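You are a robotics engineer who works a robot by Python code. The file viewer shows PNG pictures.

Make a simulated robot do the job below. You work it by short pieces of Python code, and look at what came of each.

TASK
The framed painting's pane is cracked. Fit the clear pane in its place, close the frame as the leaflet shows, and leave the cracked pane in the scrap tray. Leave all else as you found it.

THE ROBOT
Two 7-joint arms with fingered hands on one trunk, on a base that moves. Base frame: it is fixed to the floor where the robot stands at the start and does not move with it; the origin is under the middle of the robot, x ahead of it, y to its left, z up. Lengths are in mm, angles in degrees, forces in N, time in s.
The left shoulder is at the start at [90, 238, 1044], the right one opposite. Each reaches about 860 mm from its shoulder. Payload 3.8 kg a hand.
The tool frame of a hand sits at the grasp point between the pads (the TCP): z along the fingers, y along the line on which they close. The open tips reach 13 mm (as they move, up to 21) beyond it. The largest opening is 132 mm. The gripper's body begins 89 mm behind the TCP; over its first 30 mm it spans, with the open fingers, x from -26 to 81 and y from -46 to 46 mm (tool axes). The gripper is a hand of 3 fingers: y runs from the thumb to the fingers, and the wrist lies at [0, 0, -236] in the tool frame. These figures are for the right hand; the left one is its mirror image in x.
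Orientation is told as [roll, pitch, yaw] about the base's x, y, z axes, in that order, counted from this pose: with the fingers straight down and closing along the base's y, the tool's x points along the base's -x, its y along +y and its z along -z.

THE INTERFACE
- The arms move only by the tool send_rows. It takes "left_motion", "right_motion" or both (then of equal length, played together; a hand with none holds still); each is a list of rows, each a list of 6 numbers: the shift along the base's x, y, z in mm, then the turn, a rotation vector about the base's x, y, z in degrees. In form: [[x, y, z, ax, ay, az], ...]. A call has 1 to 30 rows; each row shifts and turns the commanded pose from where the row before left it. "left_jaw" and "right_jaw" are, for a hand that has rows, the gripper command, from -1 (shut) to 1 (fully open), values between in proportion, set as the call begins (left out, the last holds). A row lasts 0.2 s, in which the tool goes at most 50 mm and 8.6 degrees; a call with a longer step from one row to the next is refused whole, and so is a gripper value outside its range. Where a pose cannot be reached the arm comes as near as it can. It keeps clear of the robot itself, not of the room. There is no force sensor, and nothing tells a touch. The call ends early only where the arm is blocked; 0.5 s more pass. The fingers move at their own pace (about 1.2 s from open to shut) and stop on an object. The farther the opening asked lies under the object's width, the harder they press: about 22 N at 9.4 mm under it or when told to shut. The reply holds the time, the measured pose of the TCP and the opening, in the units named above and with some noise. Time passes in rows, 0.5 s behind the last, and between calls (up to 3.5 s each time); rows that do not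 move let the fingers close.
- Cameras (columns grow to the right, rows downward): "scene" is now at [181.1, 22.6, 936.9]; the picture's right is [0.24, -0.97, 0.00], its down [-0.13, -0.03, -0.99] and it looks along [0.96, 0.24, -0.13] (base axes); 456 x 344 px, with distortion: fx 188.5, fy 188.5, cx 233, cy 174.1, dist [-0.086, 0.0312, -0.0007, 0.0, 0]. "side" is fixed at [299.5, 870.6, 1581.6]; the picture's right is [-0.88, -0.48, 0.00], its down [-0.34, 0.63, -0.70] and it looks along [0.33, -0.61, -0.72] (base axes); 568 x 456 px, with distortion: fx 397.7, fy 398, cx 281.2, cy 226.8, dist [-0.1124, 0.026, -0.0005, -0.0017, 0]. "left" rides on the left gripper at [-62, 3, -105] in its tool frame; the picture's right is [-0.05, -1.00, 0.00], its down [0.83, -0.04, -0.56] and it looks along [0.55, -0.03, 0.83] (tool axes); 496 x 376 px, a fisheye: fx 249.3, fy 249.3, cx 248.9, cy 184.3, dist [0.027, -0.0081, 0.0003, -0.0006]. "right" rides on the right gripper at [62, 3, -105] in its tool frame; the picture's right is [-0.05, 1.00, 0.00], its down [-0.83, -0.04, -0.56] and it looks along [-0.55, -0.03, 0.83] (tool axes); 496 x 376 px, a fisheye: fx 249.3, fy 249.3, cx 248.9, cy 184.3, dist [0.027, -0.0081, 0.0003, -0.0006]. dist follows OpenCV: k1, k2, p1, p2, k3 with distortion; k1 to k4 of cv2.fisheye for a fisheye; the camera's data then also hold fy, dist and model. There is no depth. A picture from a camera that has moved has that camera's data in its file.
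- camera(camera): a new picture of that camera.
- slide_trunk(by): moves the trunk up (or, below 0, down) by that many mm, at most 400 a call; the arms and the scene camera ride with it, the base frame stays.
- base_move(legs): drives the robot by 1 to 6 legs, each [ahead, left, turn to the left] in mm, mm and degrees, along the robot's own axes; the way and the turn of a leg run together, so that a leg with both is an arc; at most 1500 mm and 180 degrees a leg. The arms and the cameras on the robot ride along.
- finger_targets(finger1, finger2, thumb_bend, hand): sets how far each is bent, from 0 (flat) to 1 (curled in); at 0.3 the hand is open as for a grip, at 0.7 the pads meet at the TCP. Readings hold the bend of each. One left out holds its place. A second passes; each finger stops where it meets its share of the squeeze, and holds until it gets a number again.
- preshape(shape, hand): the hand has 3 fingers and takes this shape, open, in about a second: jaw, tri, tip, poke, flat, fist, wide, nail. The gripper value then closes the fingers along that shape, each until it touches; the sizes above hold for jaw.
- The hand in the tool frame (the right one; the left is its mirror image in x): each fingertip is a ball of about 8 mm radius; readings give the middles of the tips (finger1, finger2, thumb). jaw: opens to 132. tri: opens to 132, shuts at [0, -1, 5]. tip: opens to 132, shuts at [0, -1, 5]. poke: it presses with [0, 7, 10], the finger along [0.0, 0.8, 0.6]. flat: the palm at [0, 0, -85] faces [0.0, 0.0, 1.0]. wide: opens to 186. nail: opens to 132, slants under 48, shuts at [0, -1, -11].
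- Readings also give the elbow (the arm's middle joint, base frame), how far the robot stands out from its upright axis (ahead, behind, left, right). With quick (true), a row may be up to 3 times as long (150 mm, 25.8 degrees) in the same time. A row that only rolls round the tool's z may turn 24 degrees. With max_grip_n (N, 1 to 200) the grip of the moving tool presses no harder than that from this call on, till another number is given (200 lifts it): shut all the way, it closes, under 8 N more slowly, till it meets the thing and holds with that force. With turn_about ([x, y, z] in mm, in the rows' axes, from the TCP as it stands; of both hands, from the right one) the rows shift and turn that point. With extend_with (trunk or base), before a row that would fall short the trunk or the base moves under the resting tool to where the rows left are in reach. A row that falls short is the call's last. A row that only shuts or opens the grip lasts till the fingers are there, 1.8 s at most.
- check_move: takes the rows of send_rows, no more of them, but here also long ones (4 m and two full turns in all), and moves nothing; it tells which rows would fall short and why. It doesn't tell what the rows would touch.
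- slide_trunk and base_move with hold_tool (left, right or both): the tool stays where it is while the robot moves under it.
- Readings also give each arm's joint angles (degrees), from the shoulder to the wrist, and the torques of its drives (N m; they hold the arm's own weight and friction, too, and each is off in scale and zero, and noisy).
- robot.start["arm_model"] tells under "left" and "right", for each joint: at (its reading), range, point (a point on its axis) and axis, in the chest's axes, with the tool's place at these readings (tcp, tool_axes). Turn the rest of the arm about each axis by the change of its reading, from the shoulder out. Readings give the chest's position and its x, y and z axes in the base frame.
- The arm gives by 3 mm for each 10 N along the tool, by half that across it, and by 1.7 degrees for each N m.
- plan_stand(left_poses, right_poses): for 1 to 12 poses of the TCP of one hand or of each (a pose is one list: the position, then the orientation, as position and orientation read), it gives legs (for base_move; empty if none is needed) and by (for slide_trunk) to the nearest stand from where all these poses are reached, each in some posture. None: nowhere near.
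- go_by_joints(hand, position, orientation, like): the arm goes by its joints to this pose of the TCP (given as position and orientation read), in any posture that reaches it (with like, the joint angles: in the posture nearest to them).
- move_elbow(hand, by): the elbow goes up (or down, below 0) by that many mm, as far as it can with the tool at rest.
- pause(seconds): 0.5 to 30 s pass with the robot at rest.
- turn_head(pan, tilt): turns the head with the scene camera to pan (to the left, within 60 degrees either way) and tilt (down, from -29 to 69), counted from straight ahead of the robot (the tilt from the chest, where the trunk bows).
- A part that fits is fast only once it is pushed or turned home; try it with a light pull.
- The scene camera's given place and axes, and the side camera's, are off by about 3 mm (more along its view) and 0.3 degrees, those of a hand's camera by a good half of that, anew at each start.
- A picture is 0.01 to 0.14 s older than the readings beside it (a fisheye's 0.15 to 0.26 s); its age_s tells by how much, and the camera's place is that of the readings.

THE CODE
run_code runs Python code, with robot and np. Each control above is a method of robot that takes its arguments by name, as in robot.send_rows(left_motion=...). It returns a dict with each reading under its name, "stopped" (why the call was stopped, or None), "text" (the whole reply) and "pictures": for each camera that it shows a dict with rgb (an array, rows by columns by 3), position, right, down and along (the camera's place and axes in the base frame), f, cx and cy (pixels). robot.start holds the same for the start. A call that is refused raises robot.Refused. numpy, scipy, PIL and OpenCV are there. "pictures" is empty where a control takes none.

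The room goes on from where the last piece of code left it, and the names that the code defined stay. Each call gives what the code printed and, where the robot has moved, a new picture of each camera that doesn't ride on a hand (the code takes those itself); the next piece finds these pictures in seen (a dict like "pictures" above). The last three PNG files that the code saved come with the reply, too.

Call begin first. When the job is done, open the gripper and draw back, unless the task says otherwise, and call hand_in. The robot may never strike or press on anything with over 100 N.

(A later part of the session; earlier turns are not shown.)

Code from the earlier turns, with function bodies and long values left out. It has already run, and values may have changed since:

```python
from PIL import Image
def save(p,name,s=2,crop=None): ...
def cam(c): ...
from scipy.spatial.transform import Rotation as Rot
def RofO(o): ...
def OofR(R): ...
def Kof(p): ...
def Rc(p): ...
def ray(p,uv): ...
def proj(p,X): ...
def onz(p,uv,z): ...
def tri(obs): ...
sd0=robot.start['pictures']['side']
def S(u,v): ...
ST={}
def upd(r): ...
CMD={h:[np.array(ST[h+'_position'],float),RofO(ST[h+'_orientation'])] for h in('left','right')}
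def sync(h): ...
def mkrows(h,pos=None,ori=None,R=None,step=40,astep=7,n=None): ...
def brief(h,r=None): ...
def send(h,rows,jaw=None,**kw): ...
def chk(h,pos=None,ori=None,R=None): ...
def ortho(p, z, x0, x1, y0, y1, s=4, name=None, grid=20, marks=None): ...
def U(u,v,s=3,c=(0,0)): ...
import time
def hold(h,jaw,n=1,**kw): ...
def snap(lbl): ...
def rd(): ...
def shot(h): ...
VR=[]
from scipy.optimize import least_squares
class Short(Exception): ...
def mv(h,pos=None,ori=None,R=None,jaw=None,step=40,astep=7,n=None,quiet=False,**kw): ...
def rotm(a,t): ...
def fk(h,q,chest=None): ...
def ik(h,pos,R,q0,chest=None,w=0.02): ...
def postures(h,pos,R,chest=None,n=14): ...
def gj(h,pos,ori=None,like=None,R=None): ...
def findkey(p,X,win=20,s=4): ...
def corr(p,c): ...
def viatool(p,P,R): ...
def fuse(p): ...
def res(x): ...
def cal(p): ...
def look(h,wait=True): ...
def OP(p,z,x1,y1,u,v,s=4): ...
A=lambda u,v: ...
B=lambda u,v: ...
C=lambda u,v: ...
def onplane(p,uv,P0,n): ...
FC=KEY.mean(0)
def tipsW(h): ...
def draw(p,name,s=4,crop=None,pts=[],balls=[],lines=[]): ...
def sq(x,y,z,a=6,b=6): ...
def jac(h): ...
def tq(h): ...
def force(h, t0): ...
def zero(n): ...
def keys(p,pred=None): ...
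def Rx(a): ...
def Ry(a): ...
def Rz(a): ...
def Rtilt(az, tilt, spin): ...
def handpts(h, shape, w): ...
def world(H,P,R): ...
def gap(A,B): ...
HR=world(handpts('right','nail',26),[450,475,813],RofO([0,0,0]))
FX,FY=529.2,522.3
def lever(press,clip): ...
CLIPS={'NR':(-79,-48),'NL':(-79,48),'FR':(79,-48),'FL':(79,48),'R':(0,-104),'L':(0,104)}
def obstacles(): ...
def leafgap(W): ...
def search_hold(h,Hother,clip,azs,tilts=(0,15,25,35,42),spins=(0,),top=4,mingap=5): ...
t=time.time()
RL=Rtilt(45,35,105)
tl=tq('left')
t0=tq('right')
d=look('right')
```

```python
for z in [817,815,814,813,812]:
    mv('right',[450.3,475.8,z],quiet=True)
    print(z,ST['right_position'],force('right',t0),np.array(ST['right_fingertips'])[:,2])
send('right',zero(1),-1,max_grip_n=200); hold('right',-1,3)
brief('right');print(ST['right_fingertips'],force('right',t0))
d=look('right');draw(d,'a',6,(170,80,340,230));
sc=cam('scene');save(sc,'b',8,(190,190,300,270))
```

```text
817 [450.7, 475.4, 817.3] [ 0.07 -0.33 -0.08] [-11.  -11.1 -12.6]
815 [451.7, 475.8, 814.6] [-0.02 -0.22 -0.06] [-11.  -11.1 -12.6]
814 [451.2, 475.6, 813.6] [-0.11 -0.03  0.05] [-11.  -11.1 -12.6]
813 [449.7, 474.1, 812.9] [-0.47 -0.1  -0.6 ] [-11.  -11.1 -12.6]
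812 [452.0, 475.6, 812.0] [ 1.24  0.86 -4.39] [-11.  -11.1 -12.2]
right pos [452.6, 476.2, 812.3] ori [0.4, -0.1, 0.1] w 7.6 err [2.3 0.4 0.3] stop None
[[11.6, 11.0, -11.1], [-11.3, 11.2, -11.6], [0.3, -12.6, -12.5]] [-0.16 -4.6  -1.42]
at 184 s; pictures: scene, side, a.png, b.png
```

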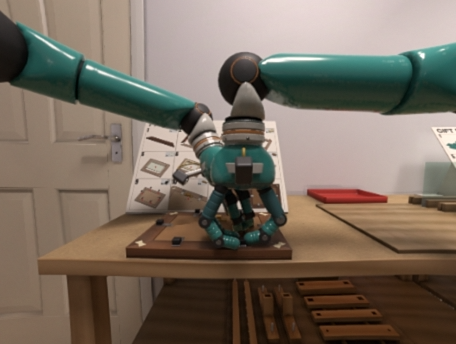

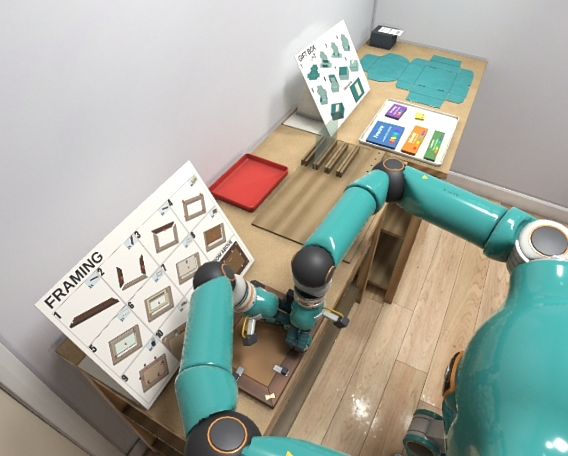

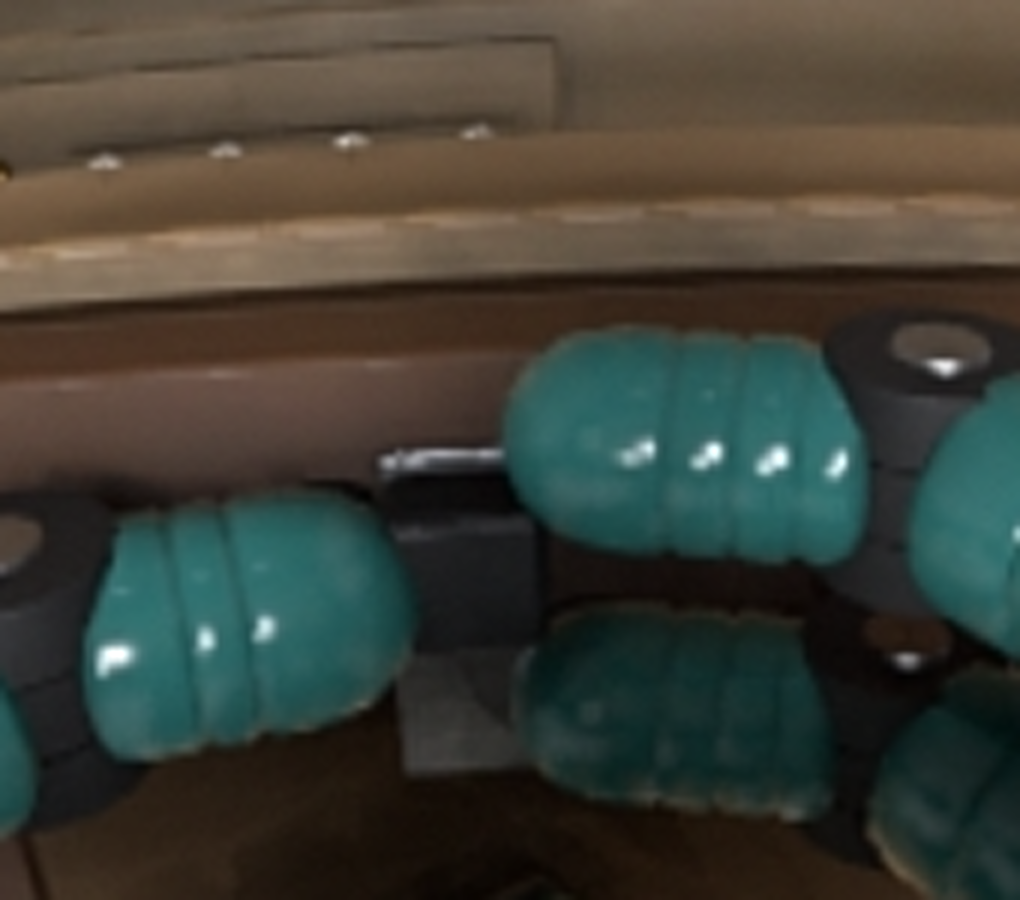

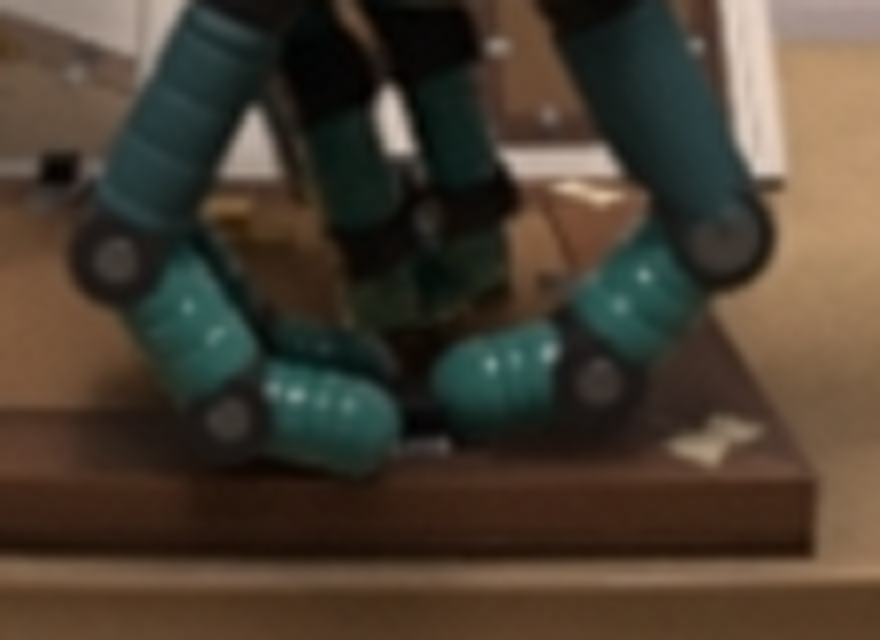

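```python
mv('left',[498,470,823],quiet=True);print(force('left',tl),ST['left_position'],ST['left_fingertips'])
ims=[]
for z in [814,816,817,818,819,820]:
    mv('right',[450.3,475.8,z],quiet=True)
    print(z,ST['right_position'],ST['right_width'],force('right',t0),force('left',tl),np.array(ST['right_fingertips'])[:,2])
    d=look('right',False);ims.append(draw(d,None,4,(200,120,300,220)))
    if ST['right_width']<2: break
while len(ims)<6: ims.append(ims[-1]*0)
Image.fromarray(np.vstack([np.hstack(ims[:3]),np.hstack(ims[3:])])).save('a.png')
```

```text
[  0.22  -0.63 -10.77] [498.1, 471.2, 832.3] [[-12.4, 0.3, 2.9], [11.0, 0.7, 4.0], [-0.5, -2.0, 1.6]]
814 [451.6, 476.9, 813.4] 6.2 [ 0.76 -2.93  2.07] [-0.18  0.64 -9.6 ] [ -9.1 -11.6 -12.5]
816 [450.9, 476.1, 815.4] 6.1 [-0.54 -4.28  3.54] [ 0.21  0.62 -9.96] [ -9.1 -10.2 -12.5]
817 [451.1, 474.8, 815.8] 6.1 [-1.23 -4.23  3.56] [-0.28  0.77 -9.73] [ -9.1 -10.2 -12.5]
818 [450.6, 476.4, 818.5] 6.1 [-1.58 -4.27  3.58] [ -0.04   0.37 -10.17] [ -9.1 -10.2 -12.5]
819 [450.6, 476.3, 818.5] 6.1 [-1.92 -4.65  4.79] [-0.12  0.96 -9.65] [ -9.1 -10.2 -12.5]
820 [451.9, 476.3, 818.9] 6.1 [-1.27 -2.18  3.11] [-0.9   0.56 -9.86] [ -9.1 -10.2 -12.5]
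at 187 s; pictures: scene, side, a.png
```

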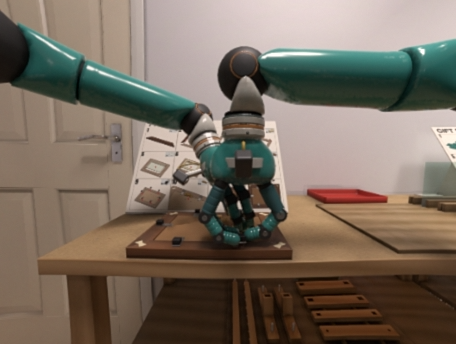

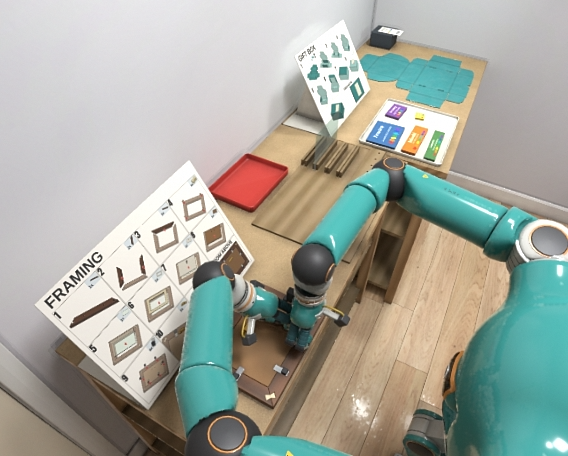

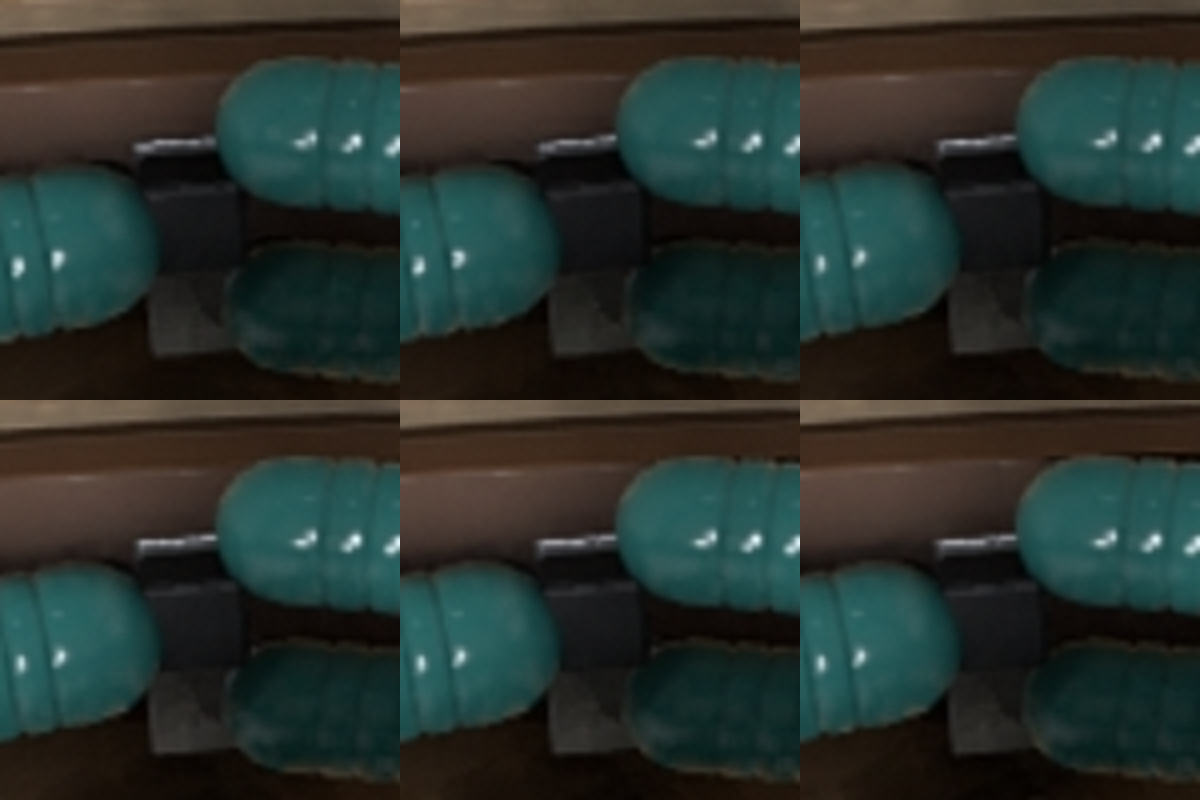

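```python
sc=cam('scene');save(sc,'a',10,(205,210,285,265))
d=look('left');save(d,'b',3)
```

```text
at 187 s; pictures: scene, side, a.png, b.png
```

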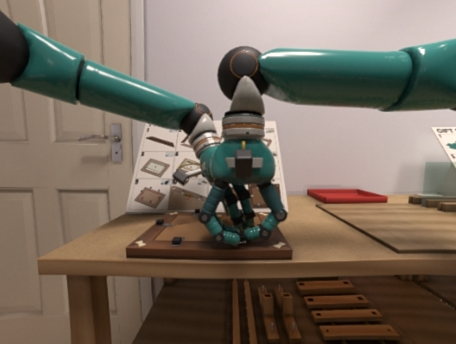

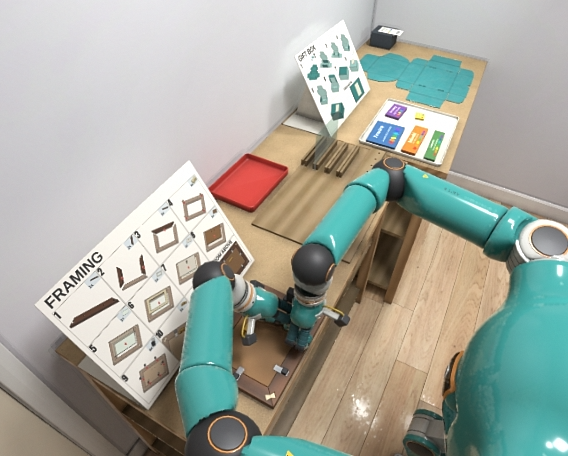

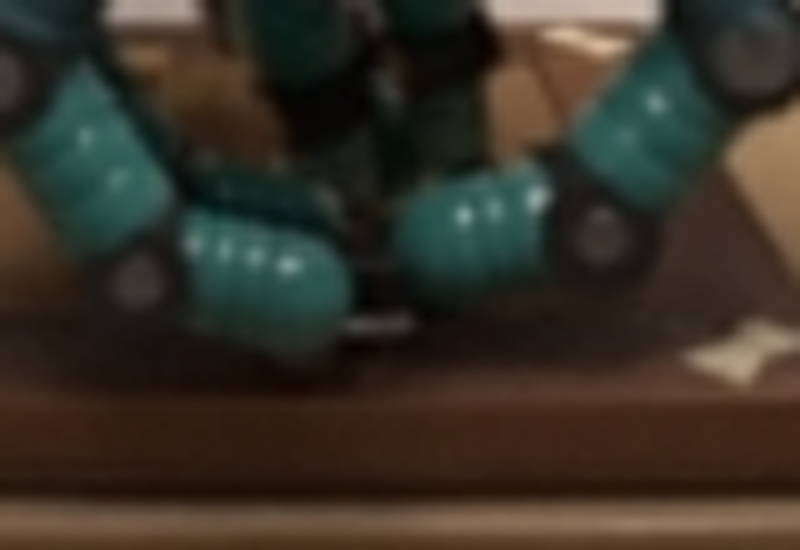

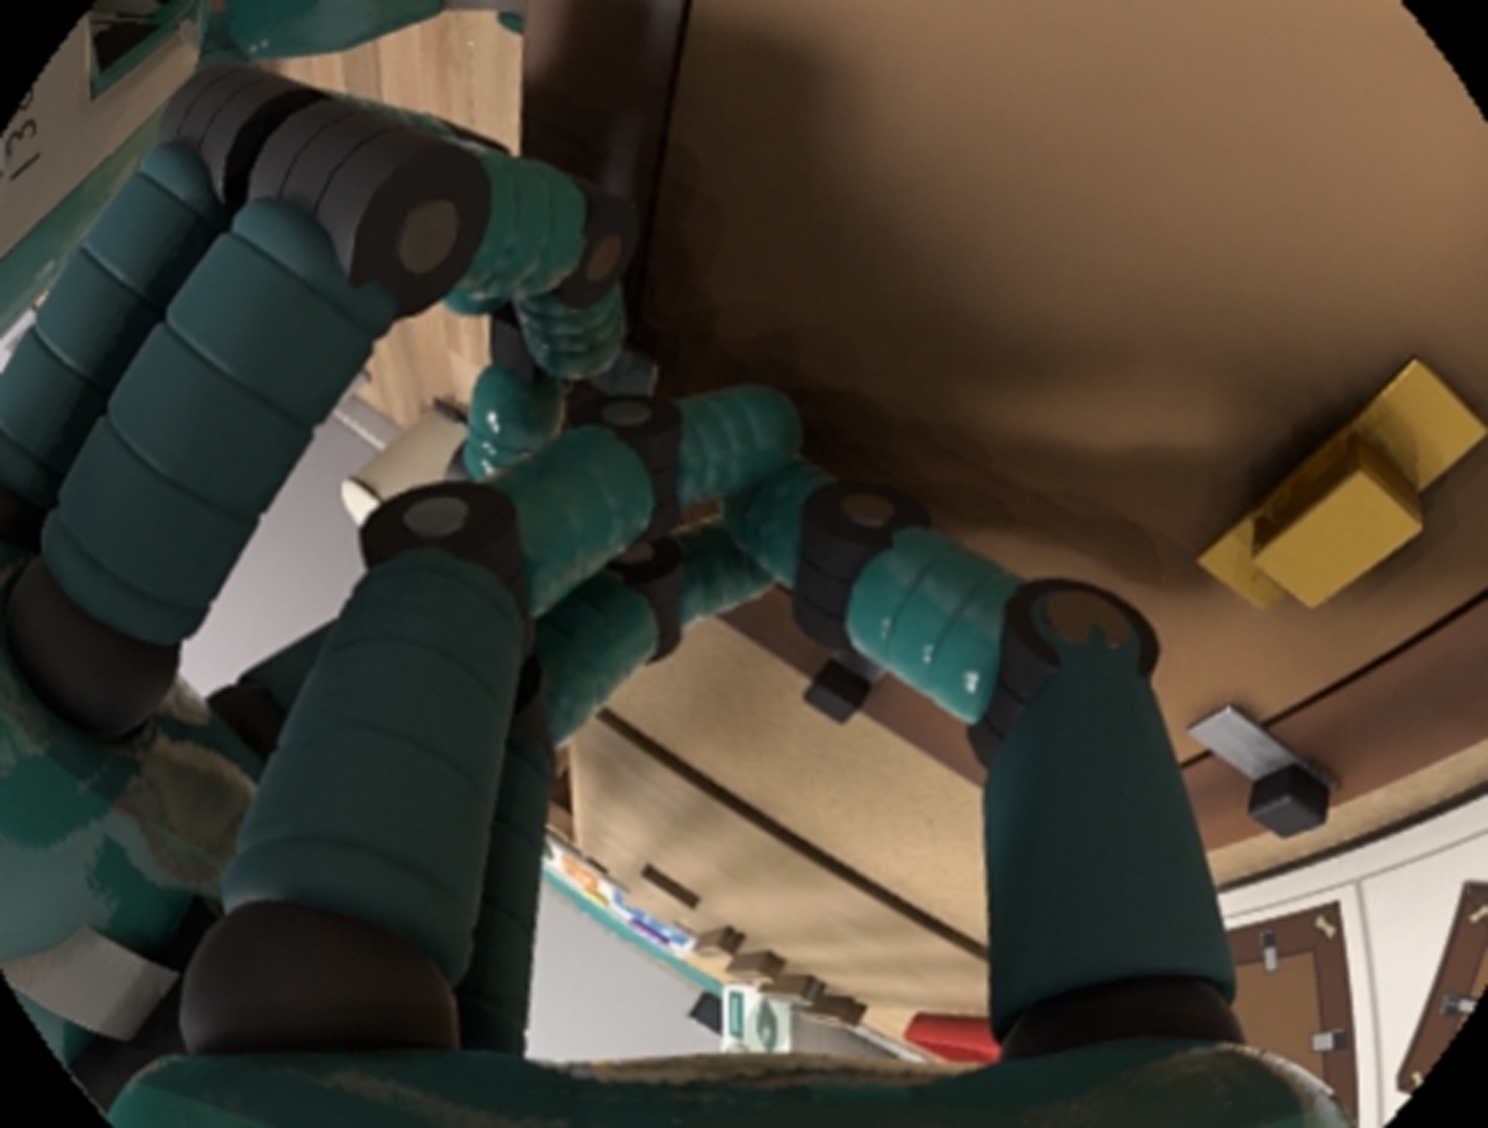

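```python
mv('right',[450.3,475.8,815.5]);print(force('right',t0))
mv('left',[498,470,835],quiet=True)
mv('left',[530,560,900]);mv('left',[500,680,950],[0,0,150])
d=look('right');print(keys(d))
def turn(h,center,rv,n=None,**kw):
    p0,Ra=CMD[h];rv=np.array(rv,float);center=np.array(center,float)
    n=n or max(1,int(np.ceil(np.linalg.norm(rv)/6)));rows=[];pp=p0
    for i in range(1,n+1):
        Q=Rot.from_rotvec(rv*i/n,degrees=True).as_matrix();p=center+Q@(p0-center)
        rows.append(list(map(float,np.r_[p-pp,rv/n])));pp=p
    for i in range(0,n,30):
        r=send(h,rows[i:i+30],**kw)
        if r['stopped'] or 'short' in r['text']:
            print('!!',r['stopped'],[l for l in r['text'].split('\n') if 'short' in l or 'block' in l]); sync(h); brief(h); raise Short()
    CMD[h]=[pp,Q@Ra]
i1=ortho(d,819.5,425,500,430,520,7,grid=10)
turn('right',[450.3,476.3,815],[0,0,-20]);brief('right')
d=look('right');print(keys(d));i2=ortho(d,819.5,425,500,430,520,7,grid=10)
Image.fromarray(np.hstack([i1,i2])).save('a.png')
```

```text
right pos [451.8, 474.9, 815.9] ori [0.3, -0.1, 0.0] w 6.4 err [ 1.5 -0.9  0.4] stop None
[-0.92 -2.27 -1.31]
left pos [529.7, 561.1, 902.8] ori [31.2, 16.7, 109.6] w 0.0 err [-0.3  1.1  2.8] stop None
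left pos [501.2, 682.2, 950.9] ori [0.0, 0.4, 150.0] w 0.0 err [1.2 2.2 0.9] stop None
{0: array([450.7, 416.7]), 1: array([452.2, 626. ]), 3: array([608.4, 417. ])}
right pos [450.2, 475.6, 815.1] ori [0.1, 0.1, -19.0] w 5.8 err [ 0.07 -0.23 -0.4 ] stop None
{}
at 195 s; pictures: scene, side, a.png
```

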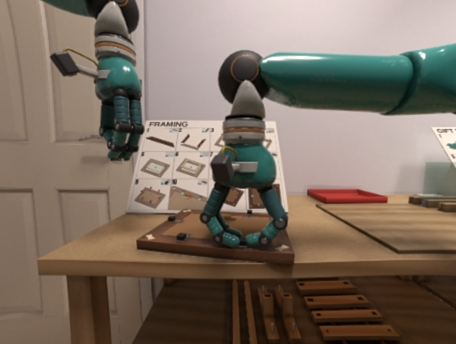

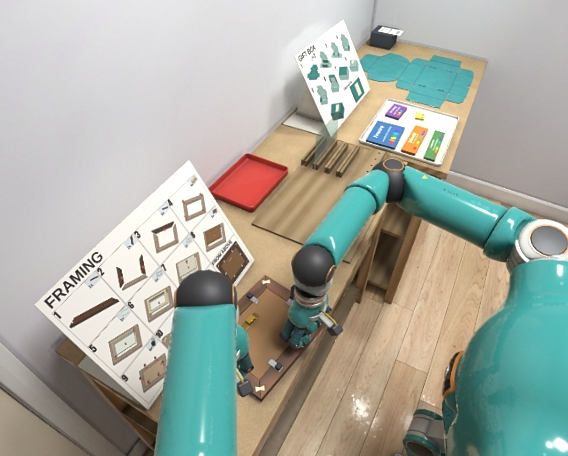

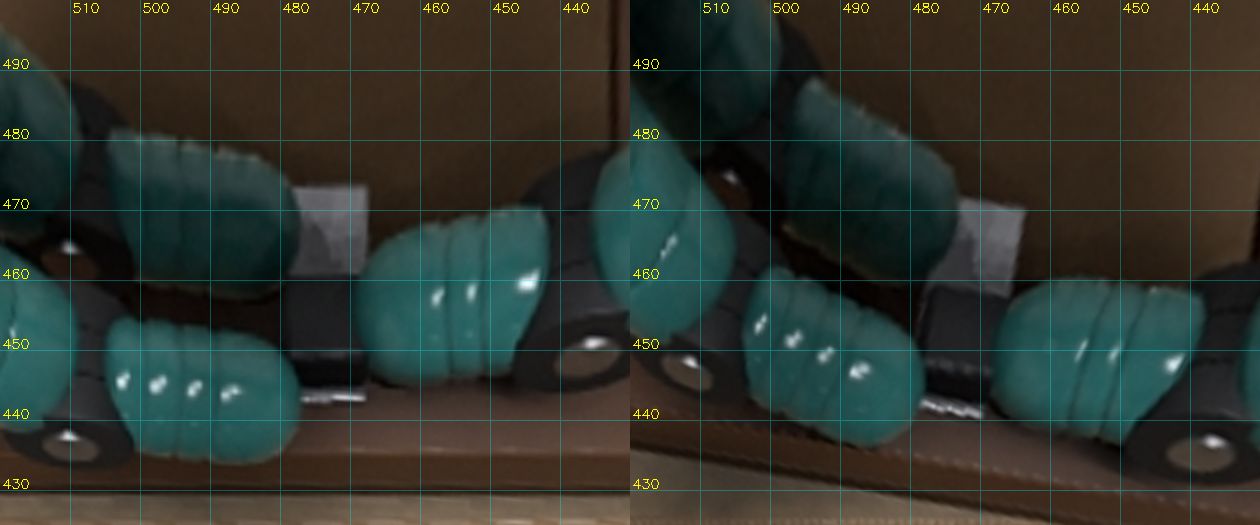

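```python
sd1=cam('side')
turn('right',[450.3,476.3,815],[0,0,20]);brief('right')
d=look('right');print(keys(d))
sd2=cam('side')
c=(20,140,360,420)
Image.fromarray(np.hstack([draw(sd0,None,2,c),draw(sd2,None,2,c)])).save('a.png')
df=np.abs(sd0['rgb'].astype(int)-sd2['rgb'].astype(int)).clip(0,85)*3
save({'rgb':df.astype(np.uint8)},'b',2)
```

```text
right pos [451.6, 474.5, 813.7] ori [-0.1, 0.1, -0.1] w 1.6 err [ 1.3 -1.3 -1.8] stop None
{0: array([443.9, 419.6])}
at 196 s; pictures: scene, side, a.png, b.png
```

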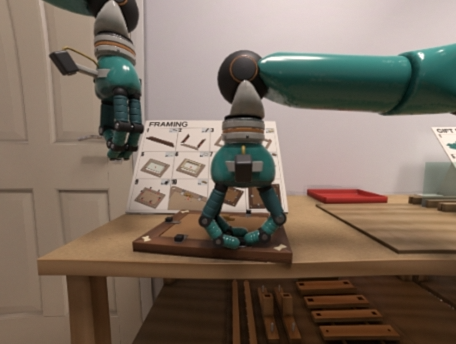

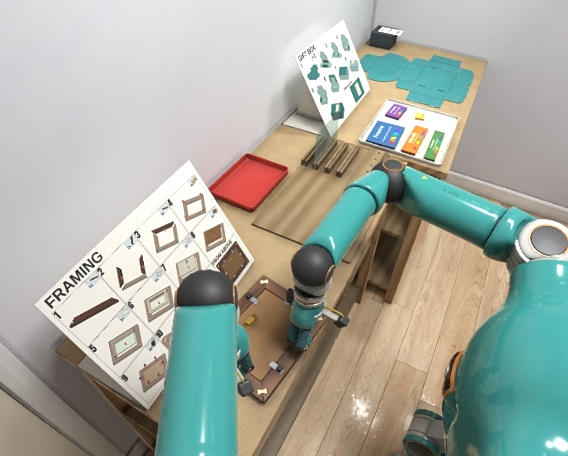

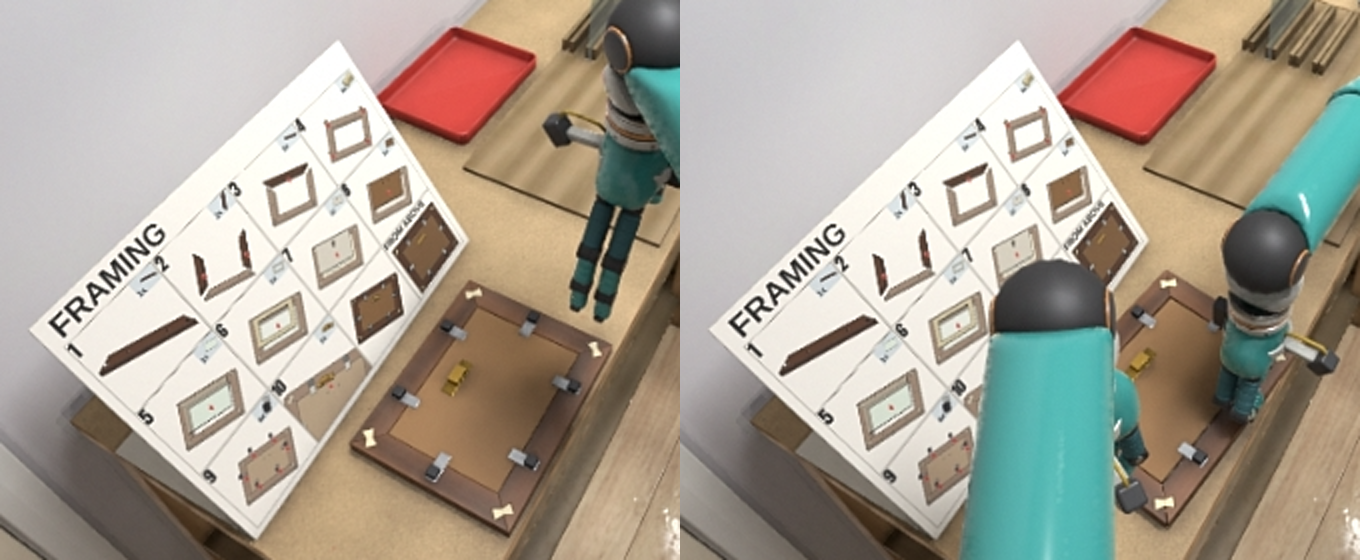

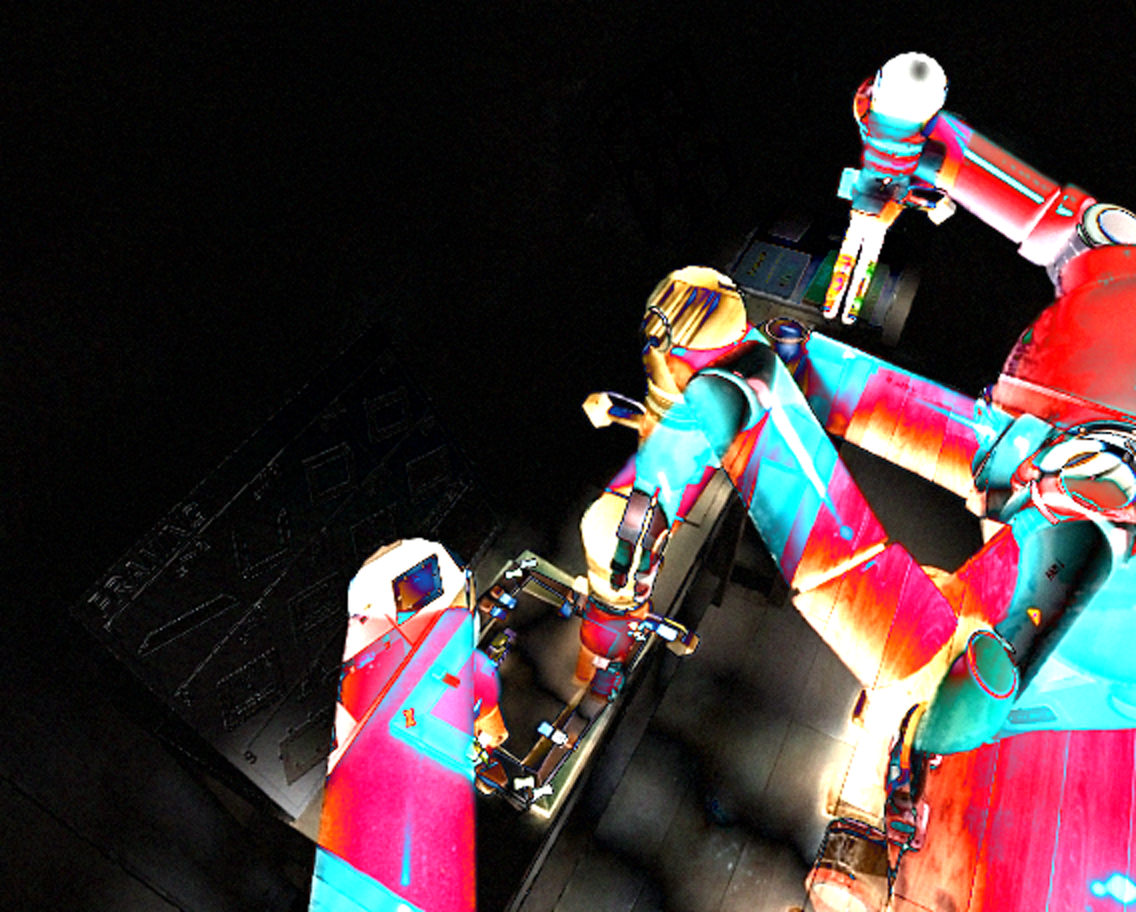

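```python
print(ST['right_fingertips'],force('right',t0))
draw(d,'a',6,(170,100,340,250));
sc=cam('scene');save(sc,'b',10,(205,210,285,265))
```

```text
[[11.2, 11.7, -9.8], [-11.6, 0.0, -16.0], [-0.2, -12.2, -9.5]] [-0.6  -0.25  0.37]
at 196 s; pictures: a.png, b.png
```

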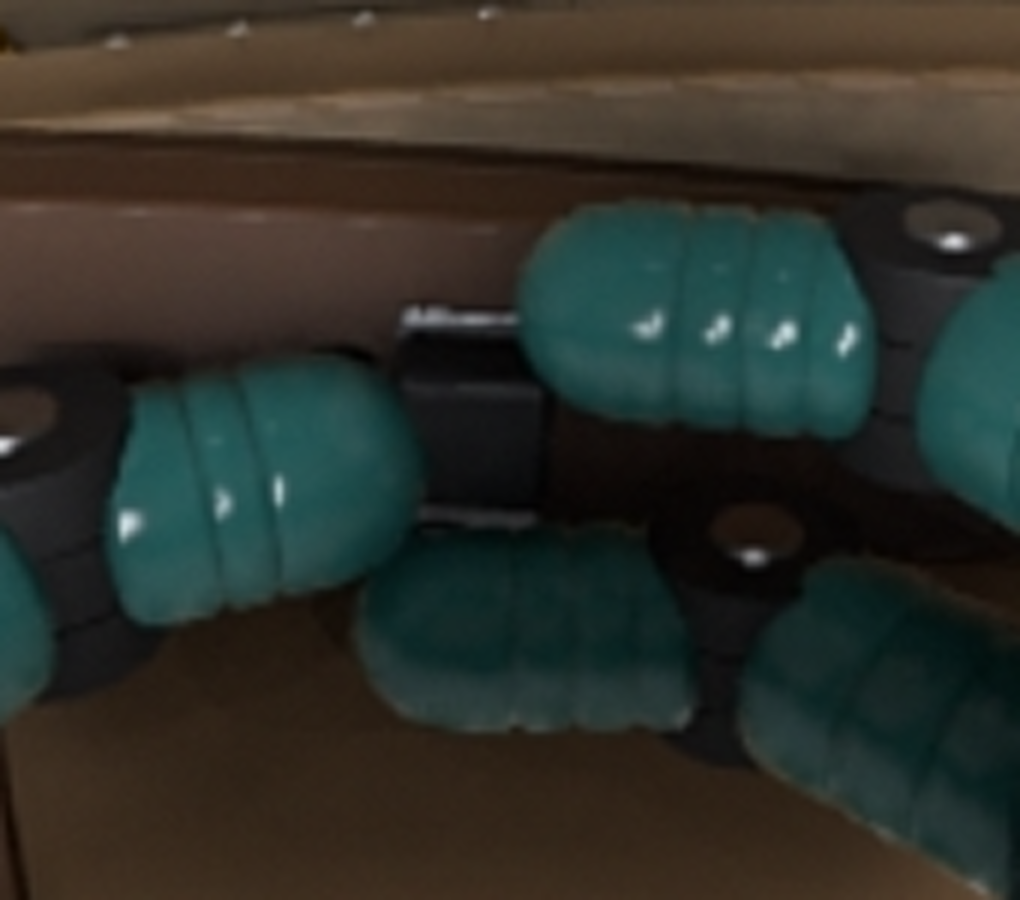

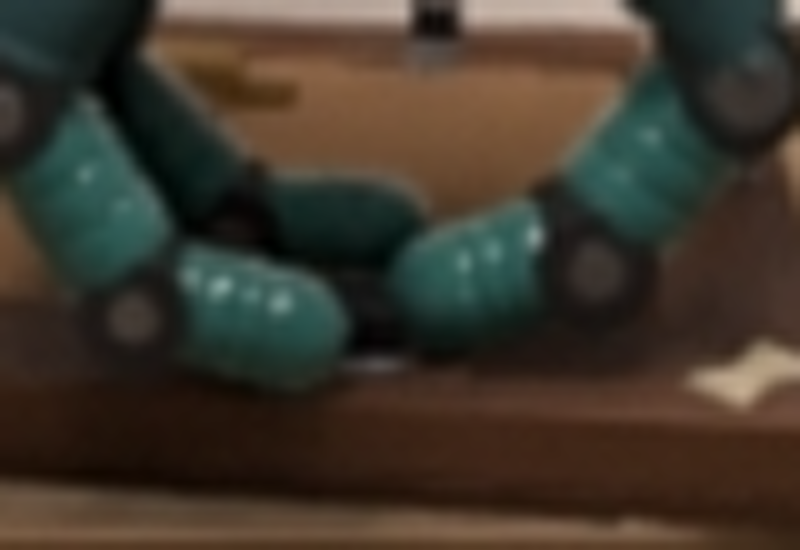

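```python
hold('right',-0.62,4);print(ST['right_fingertips'])
mv('right',[450.3,475.8,835],step=8)
d0=look('right');draw(d0,'b',6,(170,80,340,230));
mv('right',[520,510,915],[0,25,0])
hold('right',1,6)
d=look('right');ortho(d,816,410,670,360,680,4,'a');
```

```text
[[11.8, 21.1, -10.9], [-12.8, 21.2, -11.1], [-0.5, -22.4, -11.4]]
right pos [450.7, 475.6, 834.6] ori [-0.1, 0.2, 0.2] w 25.4 err [ 0.4 -0.2 -0.4] stop None
right pos [520.1, 508.6, 912.3] ori [0.1, 25.2, 0.5] w 25.4 err [ 0.1 -1.4 -2.7] stop None
at 204 s; pictures: scene, side, b.png, a.png
```

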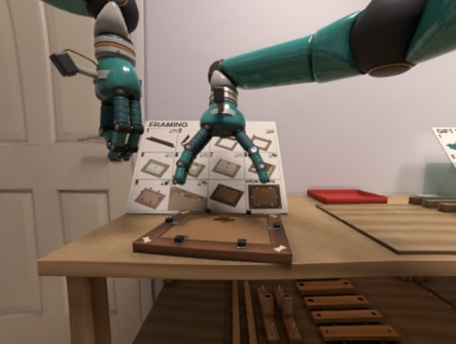

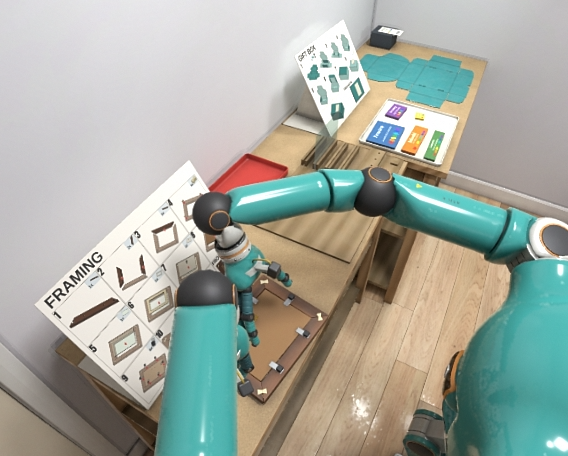

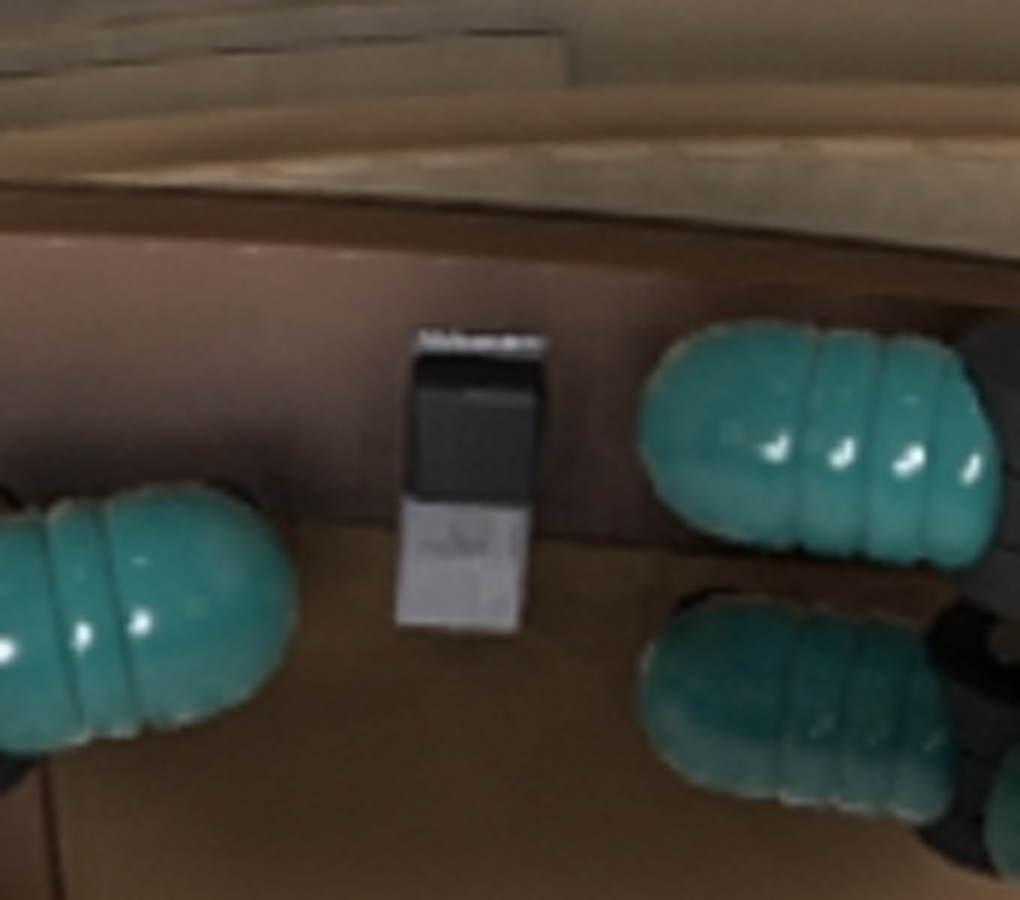

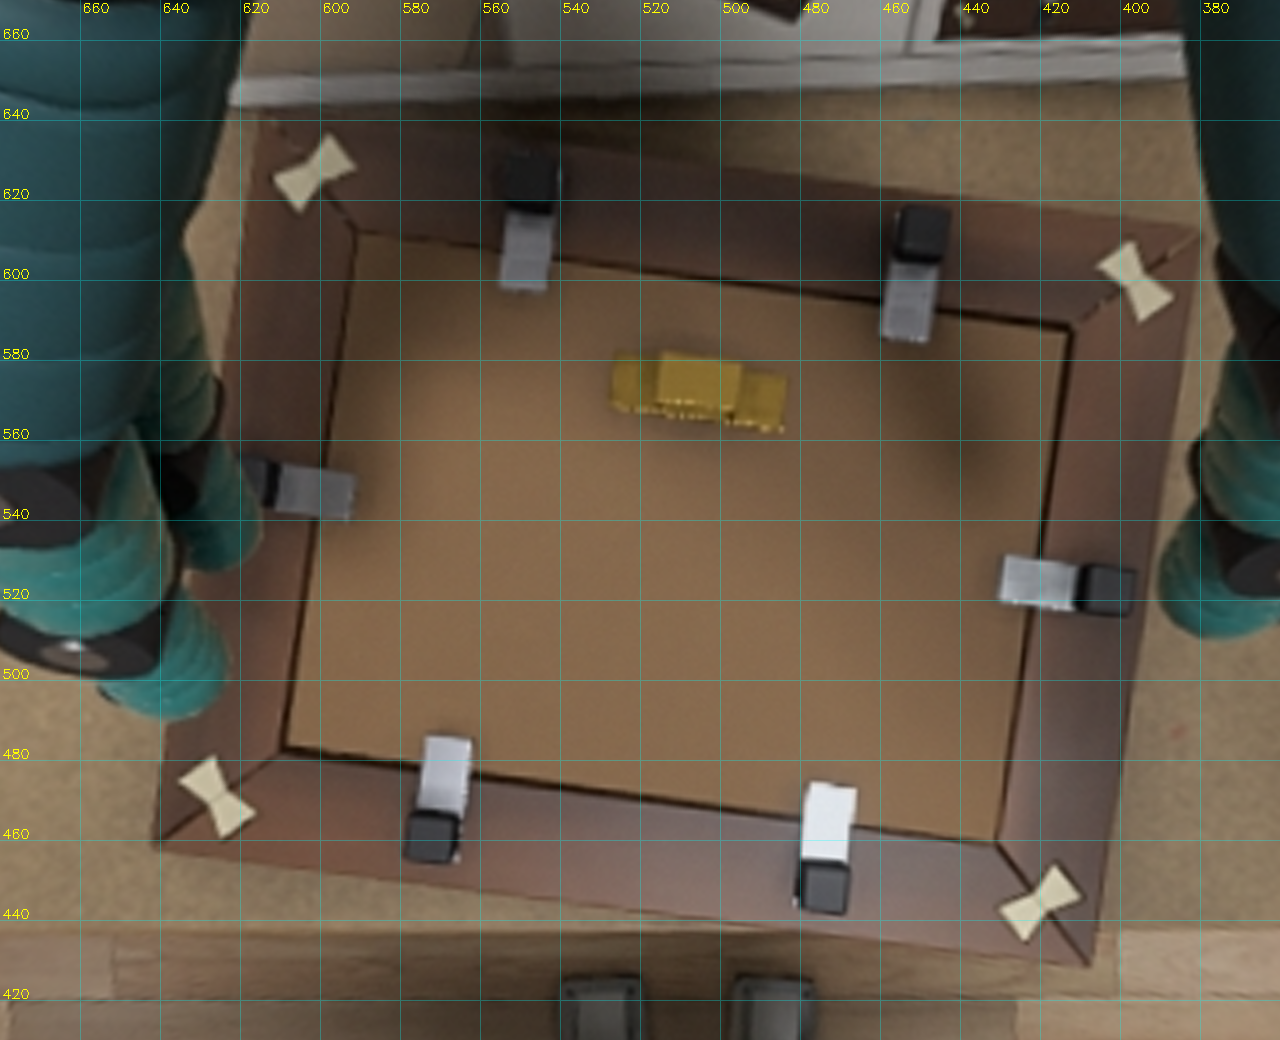

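```python
def orthoF(p,z,c,yaw,a=(-105,105),b=(-130,130),s=4,name=None):
    # ortho in the frame's own axes
    q=dict(p);Rq=Rz(-yaw);c=np.array([c[0],c[1],0.])
    q['position']=Rq@(p['position']-c)
    for k in('right','down','along'): q[k]=Rq@p[k]
    return ortho(q,z,a[0],a[1],b[0],b[1],s,name,grid=0)
KL=np.array([[-78.6,-103.5],[-78.6,103.5],[78.6,103.5],[78.6,-103.5]])
def keypred(c,yaw,z=816): return np.c_[KL@Rz(yaw)[:2,:2].T+np.array(c[:2]),np.full(4,z)]
def fitframe(ps,c,yaw,z=816,verbose=True):
    A=[];Bq=[]
    for p in ps:
        for k,v in keys(p,keypred(c,yaw,z)).items(): A.append(KL[k]);Bq.append(v)
    A=np.array(A);Bq=np.array(Bq)
    s=least_squares(lambda x:(A@Rz(x[2])[:2,:2].T+x[:2]-Bq).ravel(),[c[0],c[1],yaw])
    if verbose: print('frame',s.x,'n',len(A),'res',s.fun.round(1))
    return s.x
F=fitframe([d],[535,511],-7.3)
i1=orthoF(cal(VR[1]),816,FC,0,s=3);i2=orthoF(d,816,F,F[2],s=3)
Image.fromarray(np.hstack([i1,i2])).save('a.png')
print(keys(cal(VR[1])),keys(d,keypred(F,F[2])))
```

```text
frame [535.3  510.85  -7.93] n 4 res [-1.  -1.   1.  -1.4  0.7  0.9 -0.7  1.5]
{0: array([450.3, 417.5]), 1: array([450.6, 624.6]), 2: array([608.1, 624.4]), 3: array([607.3, 417. ])} {0: array([444.2, 420.2]), 1: array([470.7, 625.6]), 2: array([626.7, 601.6]), 3: array([599.6, 396. ])}
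at 204 s; pictures: a.png
```

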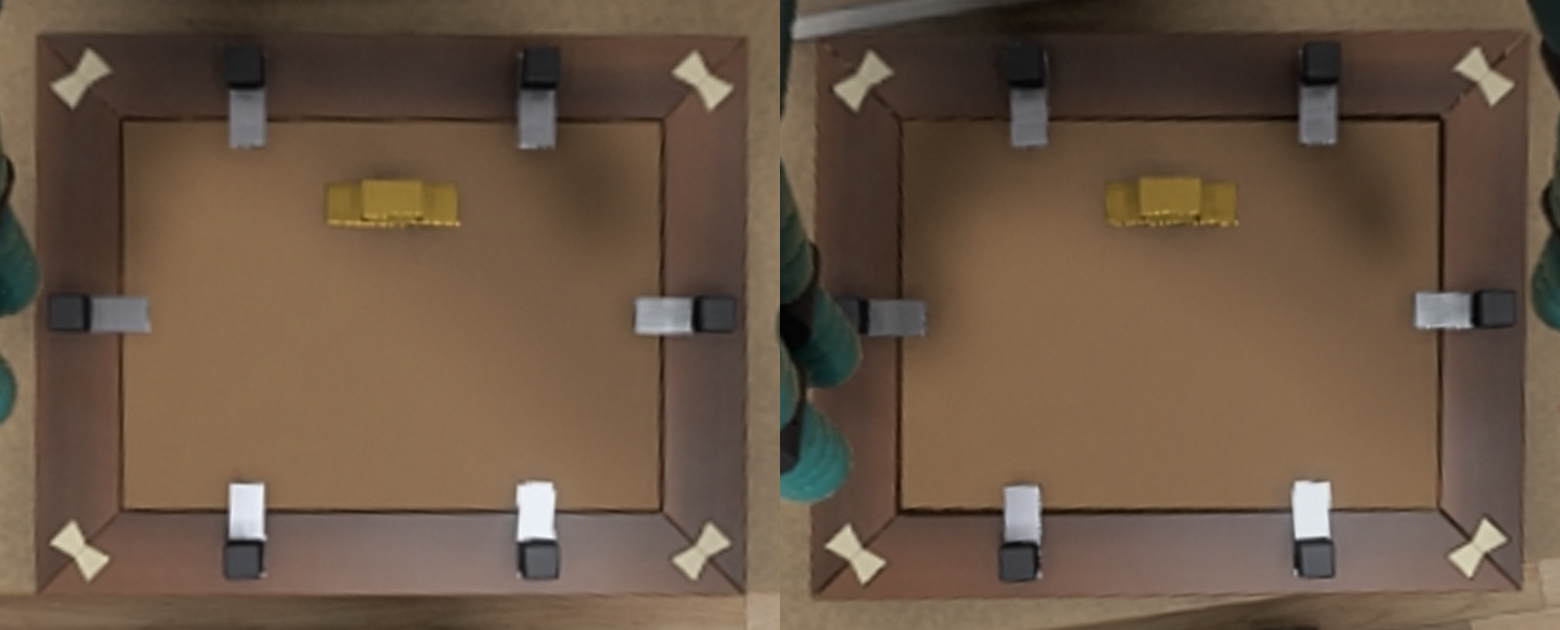

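```python
def path2(PL,PR,**kw):
    # lists of (pos,R) of equal length
    rows={}
    for h,PP in(('left',PL),('right',PR)):
        p0,Ra=CMD[h];rr=[]
        for p,R in PP:
            rr.append(list(map(float,np.r_[np.array(p)-p0,Rot.from_matrix(R@Ra.T).as_rotvec(degrees=True)])));p0,Ra=np.array(p,float),R
        rows[h]=rr
    for i in range(0,len(PL),30):
        r=upd(robot.send_rows(left_motion=rows['left'][i:i+30],right_motion=rows['right'][i:i+30],**kw))
        if r['stopped'] or 'short' in r['text']:
            print('!!',r['stopped'],[l for l in r['text'].split('\n') if 'short' in l or 'block' in l]); sync('left');sync('right');brief('left');brief('right'); raise Short()
    CMD['left']=[np.array(PL[-1][0],float),PL[-1][1]];CMD['right']=[np.array(PR[-1][0],float),PR[-1][1]]
def clamp_pose(h,F,off,z):
    sg=1 if h=='left' else -1
    P=np.array([F[0],F[1],z])+Rz(F[2])@np.array([0,sg*(118+14.5+off),0])
    return P,RofO([0,0,90-sg*4.2+F[2]])
CL={}
def clamp_to(F,off,z,n=None):
    a=np.r_[CL['F'],CL['off'],CL['z']];b=np.r_[F,off,z]
    n=n or max(1,int(np.ceil(np.abs(b-a).max()/4)))
    S_=[a+(b-a)*i/n for i in range(1,n+1)]
    path2([clamp_pose('left',s[:3],s[3],s[4]) for s in S_],[clamp_pose('right',s[:3],s[3],s[4]) for s in S_])
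    CL.update(F=np.array(F,float),off=off,z=z)
mv('right',[500,400,920],[0,0,40]);upd(robot.preshape(shape='jaw',hand='right'))
F0=np.array([535.3,510.9,-8.4])
P,R=clamp_pose('right',F0,10,860);mv('right',P,R=R,jaw=1)
P,R=clamp_pose('left',F0,10,860);mv('left',P+[0,0,40],R=R,jaw=1);mv('left',P,R=R)
CL.update(F=F0,off=10,z=860)
hold('left',1,3)
for h in('left','right'):
    print(tipsW(h),ST[h+'_joint angles'],leafgap(world(handpts(h,'jaw',132),*clamp_pose(h,F0,10,816))))
dl=look('left');dr=look('right');fitframe([dl,dr],F,F[2])
Image.fromarray(np.hstack([dl['rgb'],dr['rgb']])).save('a.png')
```

```text
right pos [500.4, 399.3, 918.8] ori [-0.2, 0.0, 40.0] w 130.6 err [ 0.4 -0.7 -1.2] stop None
right pos [514.9, 370.8, 858.8] ori [0.0, -0.1, 86.1] w 130.6 err [ 0.42  0.87 -1.2 ] stop None
left pos [557.6, 652.6, 903.8] ori [-0.1, 0.2, 77.5] w 130.7 err [1.48 0.73 3.8 ] stop None
left pos [558.7, 652.4, 862.7] ori [0.0, 0.2, 77.6] w 130.7 err [2.58 0.53 2.7 ] stop None
[[488.66 679.08 857.36]
 [483.6  656.54 857.84]
 [631.85 636.95 858.7 ]] [130.1, 62.1, -97.5, 92.7, 107.4, -78.3, -137.5] 10.536234873894038
[[439.35 364.25 854.4 ]
 [441.81 388.03 854.  ]
 [589.4  365.58 855.1 ]] [115.7, 59.7, -74.8, 101.6, 97.0, -89.7, -108.3] 45.56146505602066
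frame [535.4  511.28  -7.78] n 8 res [-0.7 -0.  -0.1 -1.1  0.1  1.5 -2.5  2.6  0.4 -1.6  2.  -2.2  1.4  0.6
 -0.6  0.4]
at 214 s; pictures: scene, side, a.png
```

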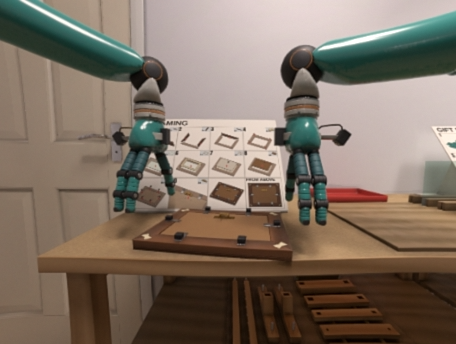

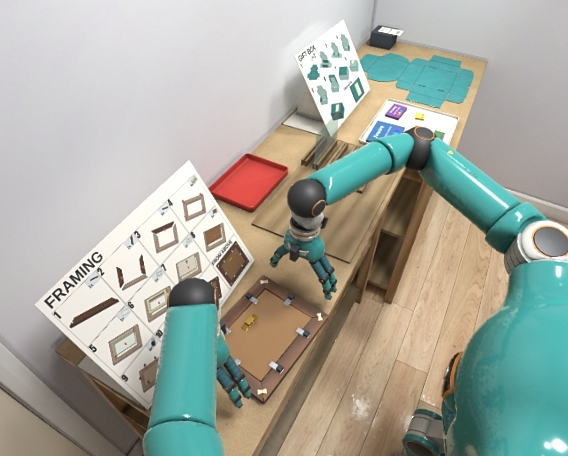

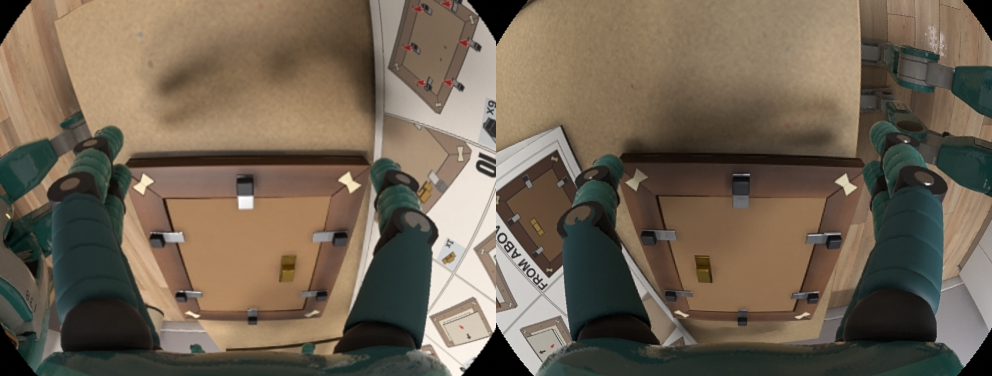

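```python
def clamp_pose(h,F,off,z):
    sg=1 if h=='left' else -1
    P=np.array([F[0],F[1],z])+Rz(F[2])@np.array([0,sg*(118+14.5+off),0])
    return P,RofO([0,0,90-sg*5.4+F[2]])
upd(robot.send_rows(left_motion=zero(3),right_motion=zero(3),left_jaw=0.5,right_jaw=0.5))
clamp_to(F0,10,830,n=3)
for h in('left','right'): brief(h);print(tipsW(h))
clamp_to(F0,10,818)
for h in('left','right'): brief(h);print(tipsW(h))
clamp_to(F0,5,818,n=2)
tl=tq('left');t0=tq('right')
for off in(2,0,-1,-2):
    clamp_to(F0,off,818);print(off,ST['left_position'],ST['right_position'],force('left',tl),force('right',t0))
dl=look('left');dr=look('right');fitframe([dl,dr],F,F[2])
Image.fromarray(np.hstack([dl['rgb'],dr['rgb']])).save('a.png')
```

```text
left pos [557.1, 651.3, 832.6] ori [0.1, 0.1, 76.2] w 97.8 err [ 0.98 -0.57  2.6 ] stop None
[[504.84 676.28 828.38]
 [499.67 653.14 827.12]
 [613.05 637.65 828.3 ]]
right pos [514.8, 369.6, 829.3] ori [0.1, 0.0, 87.0] w 98.0 err [ 0.32 -0.33 -0.7 ] stop None
[[456.15 360.86 825.  ]
 [458.29 384.38 824.2 ]
 [572.9  366.25 825.  ]]
left pos [555.5, 652.6, 820.6] ori [0.0, 0.1, 76.0] w 97.8 err [-0.62  0.73  2.6 ] stop None
[[503.34 677.76 816.28]
 [498.09 654.64 815.02]
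 [611.41 638.76 816.4 ]]
right pos [514.2, 367.5, 816.7] ori [0.1, 0.0, 87.0] w 98.0 err [-0.28 -2.43 -1.3 ] stop None
[[455.55 358.76 812.4 ]
 [457.69 382.28 811.6 ]
 [572.3  364.15 812.4 ]]
2 [555.4, 646.2, 820.7] [517.1, 377.3, 817.7] [ 0.43 -0.5  -0.81] [ 0.07 -0.31  0.1 ]
0 [556.5, 642.9, 820.8] [515.9, 379.8, 817.3] [ 0.   -1.58 -0.42] [-0.01 -0.73  0.24]
-1 [554.6, 642.3, 820.7] [515.8, 379.2, 816.8] [-1.76 -1.07  1.24] [0.23 0.43 0.29]
-2 [554.6, 641.9, 820.8] [515.7, 379.7, 816.8] [-0.71 -2.72 -0.51] [0.59 1.99 0.02]
frame [535.8  512.2   -7.69] n 4 res [-0.1 -1.5 -1.7  0.9  1.6 -1.   0.2  1.6]
at 221 s; pictures: scene, side, a.png
```

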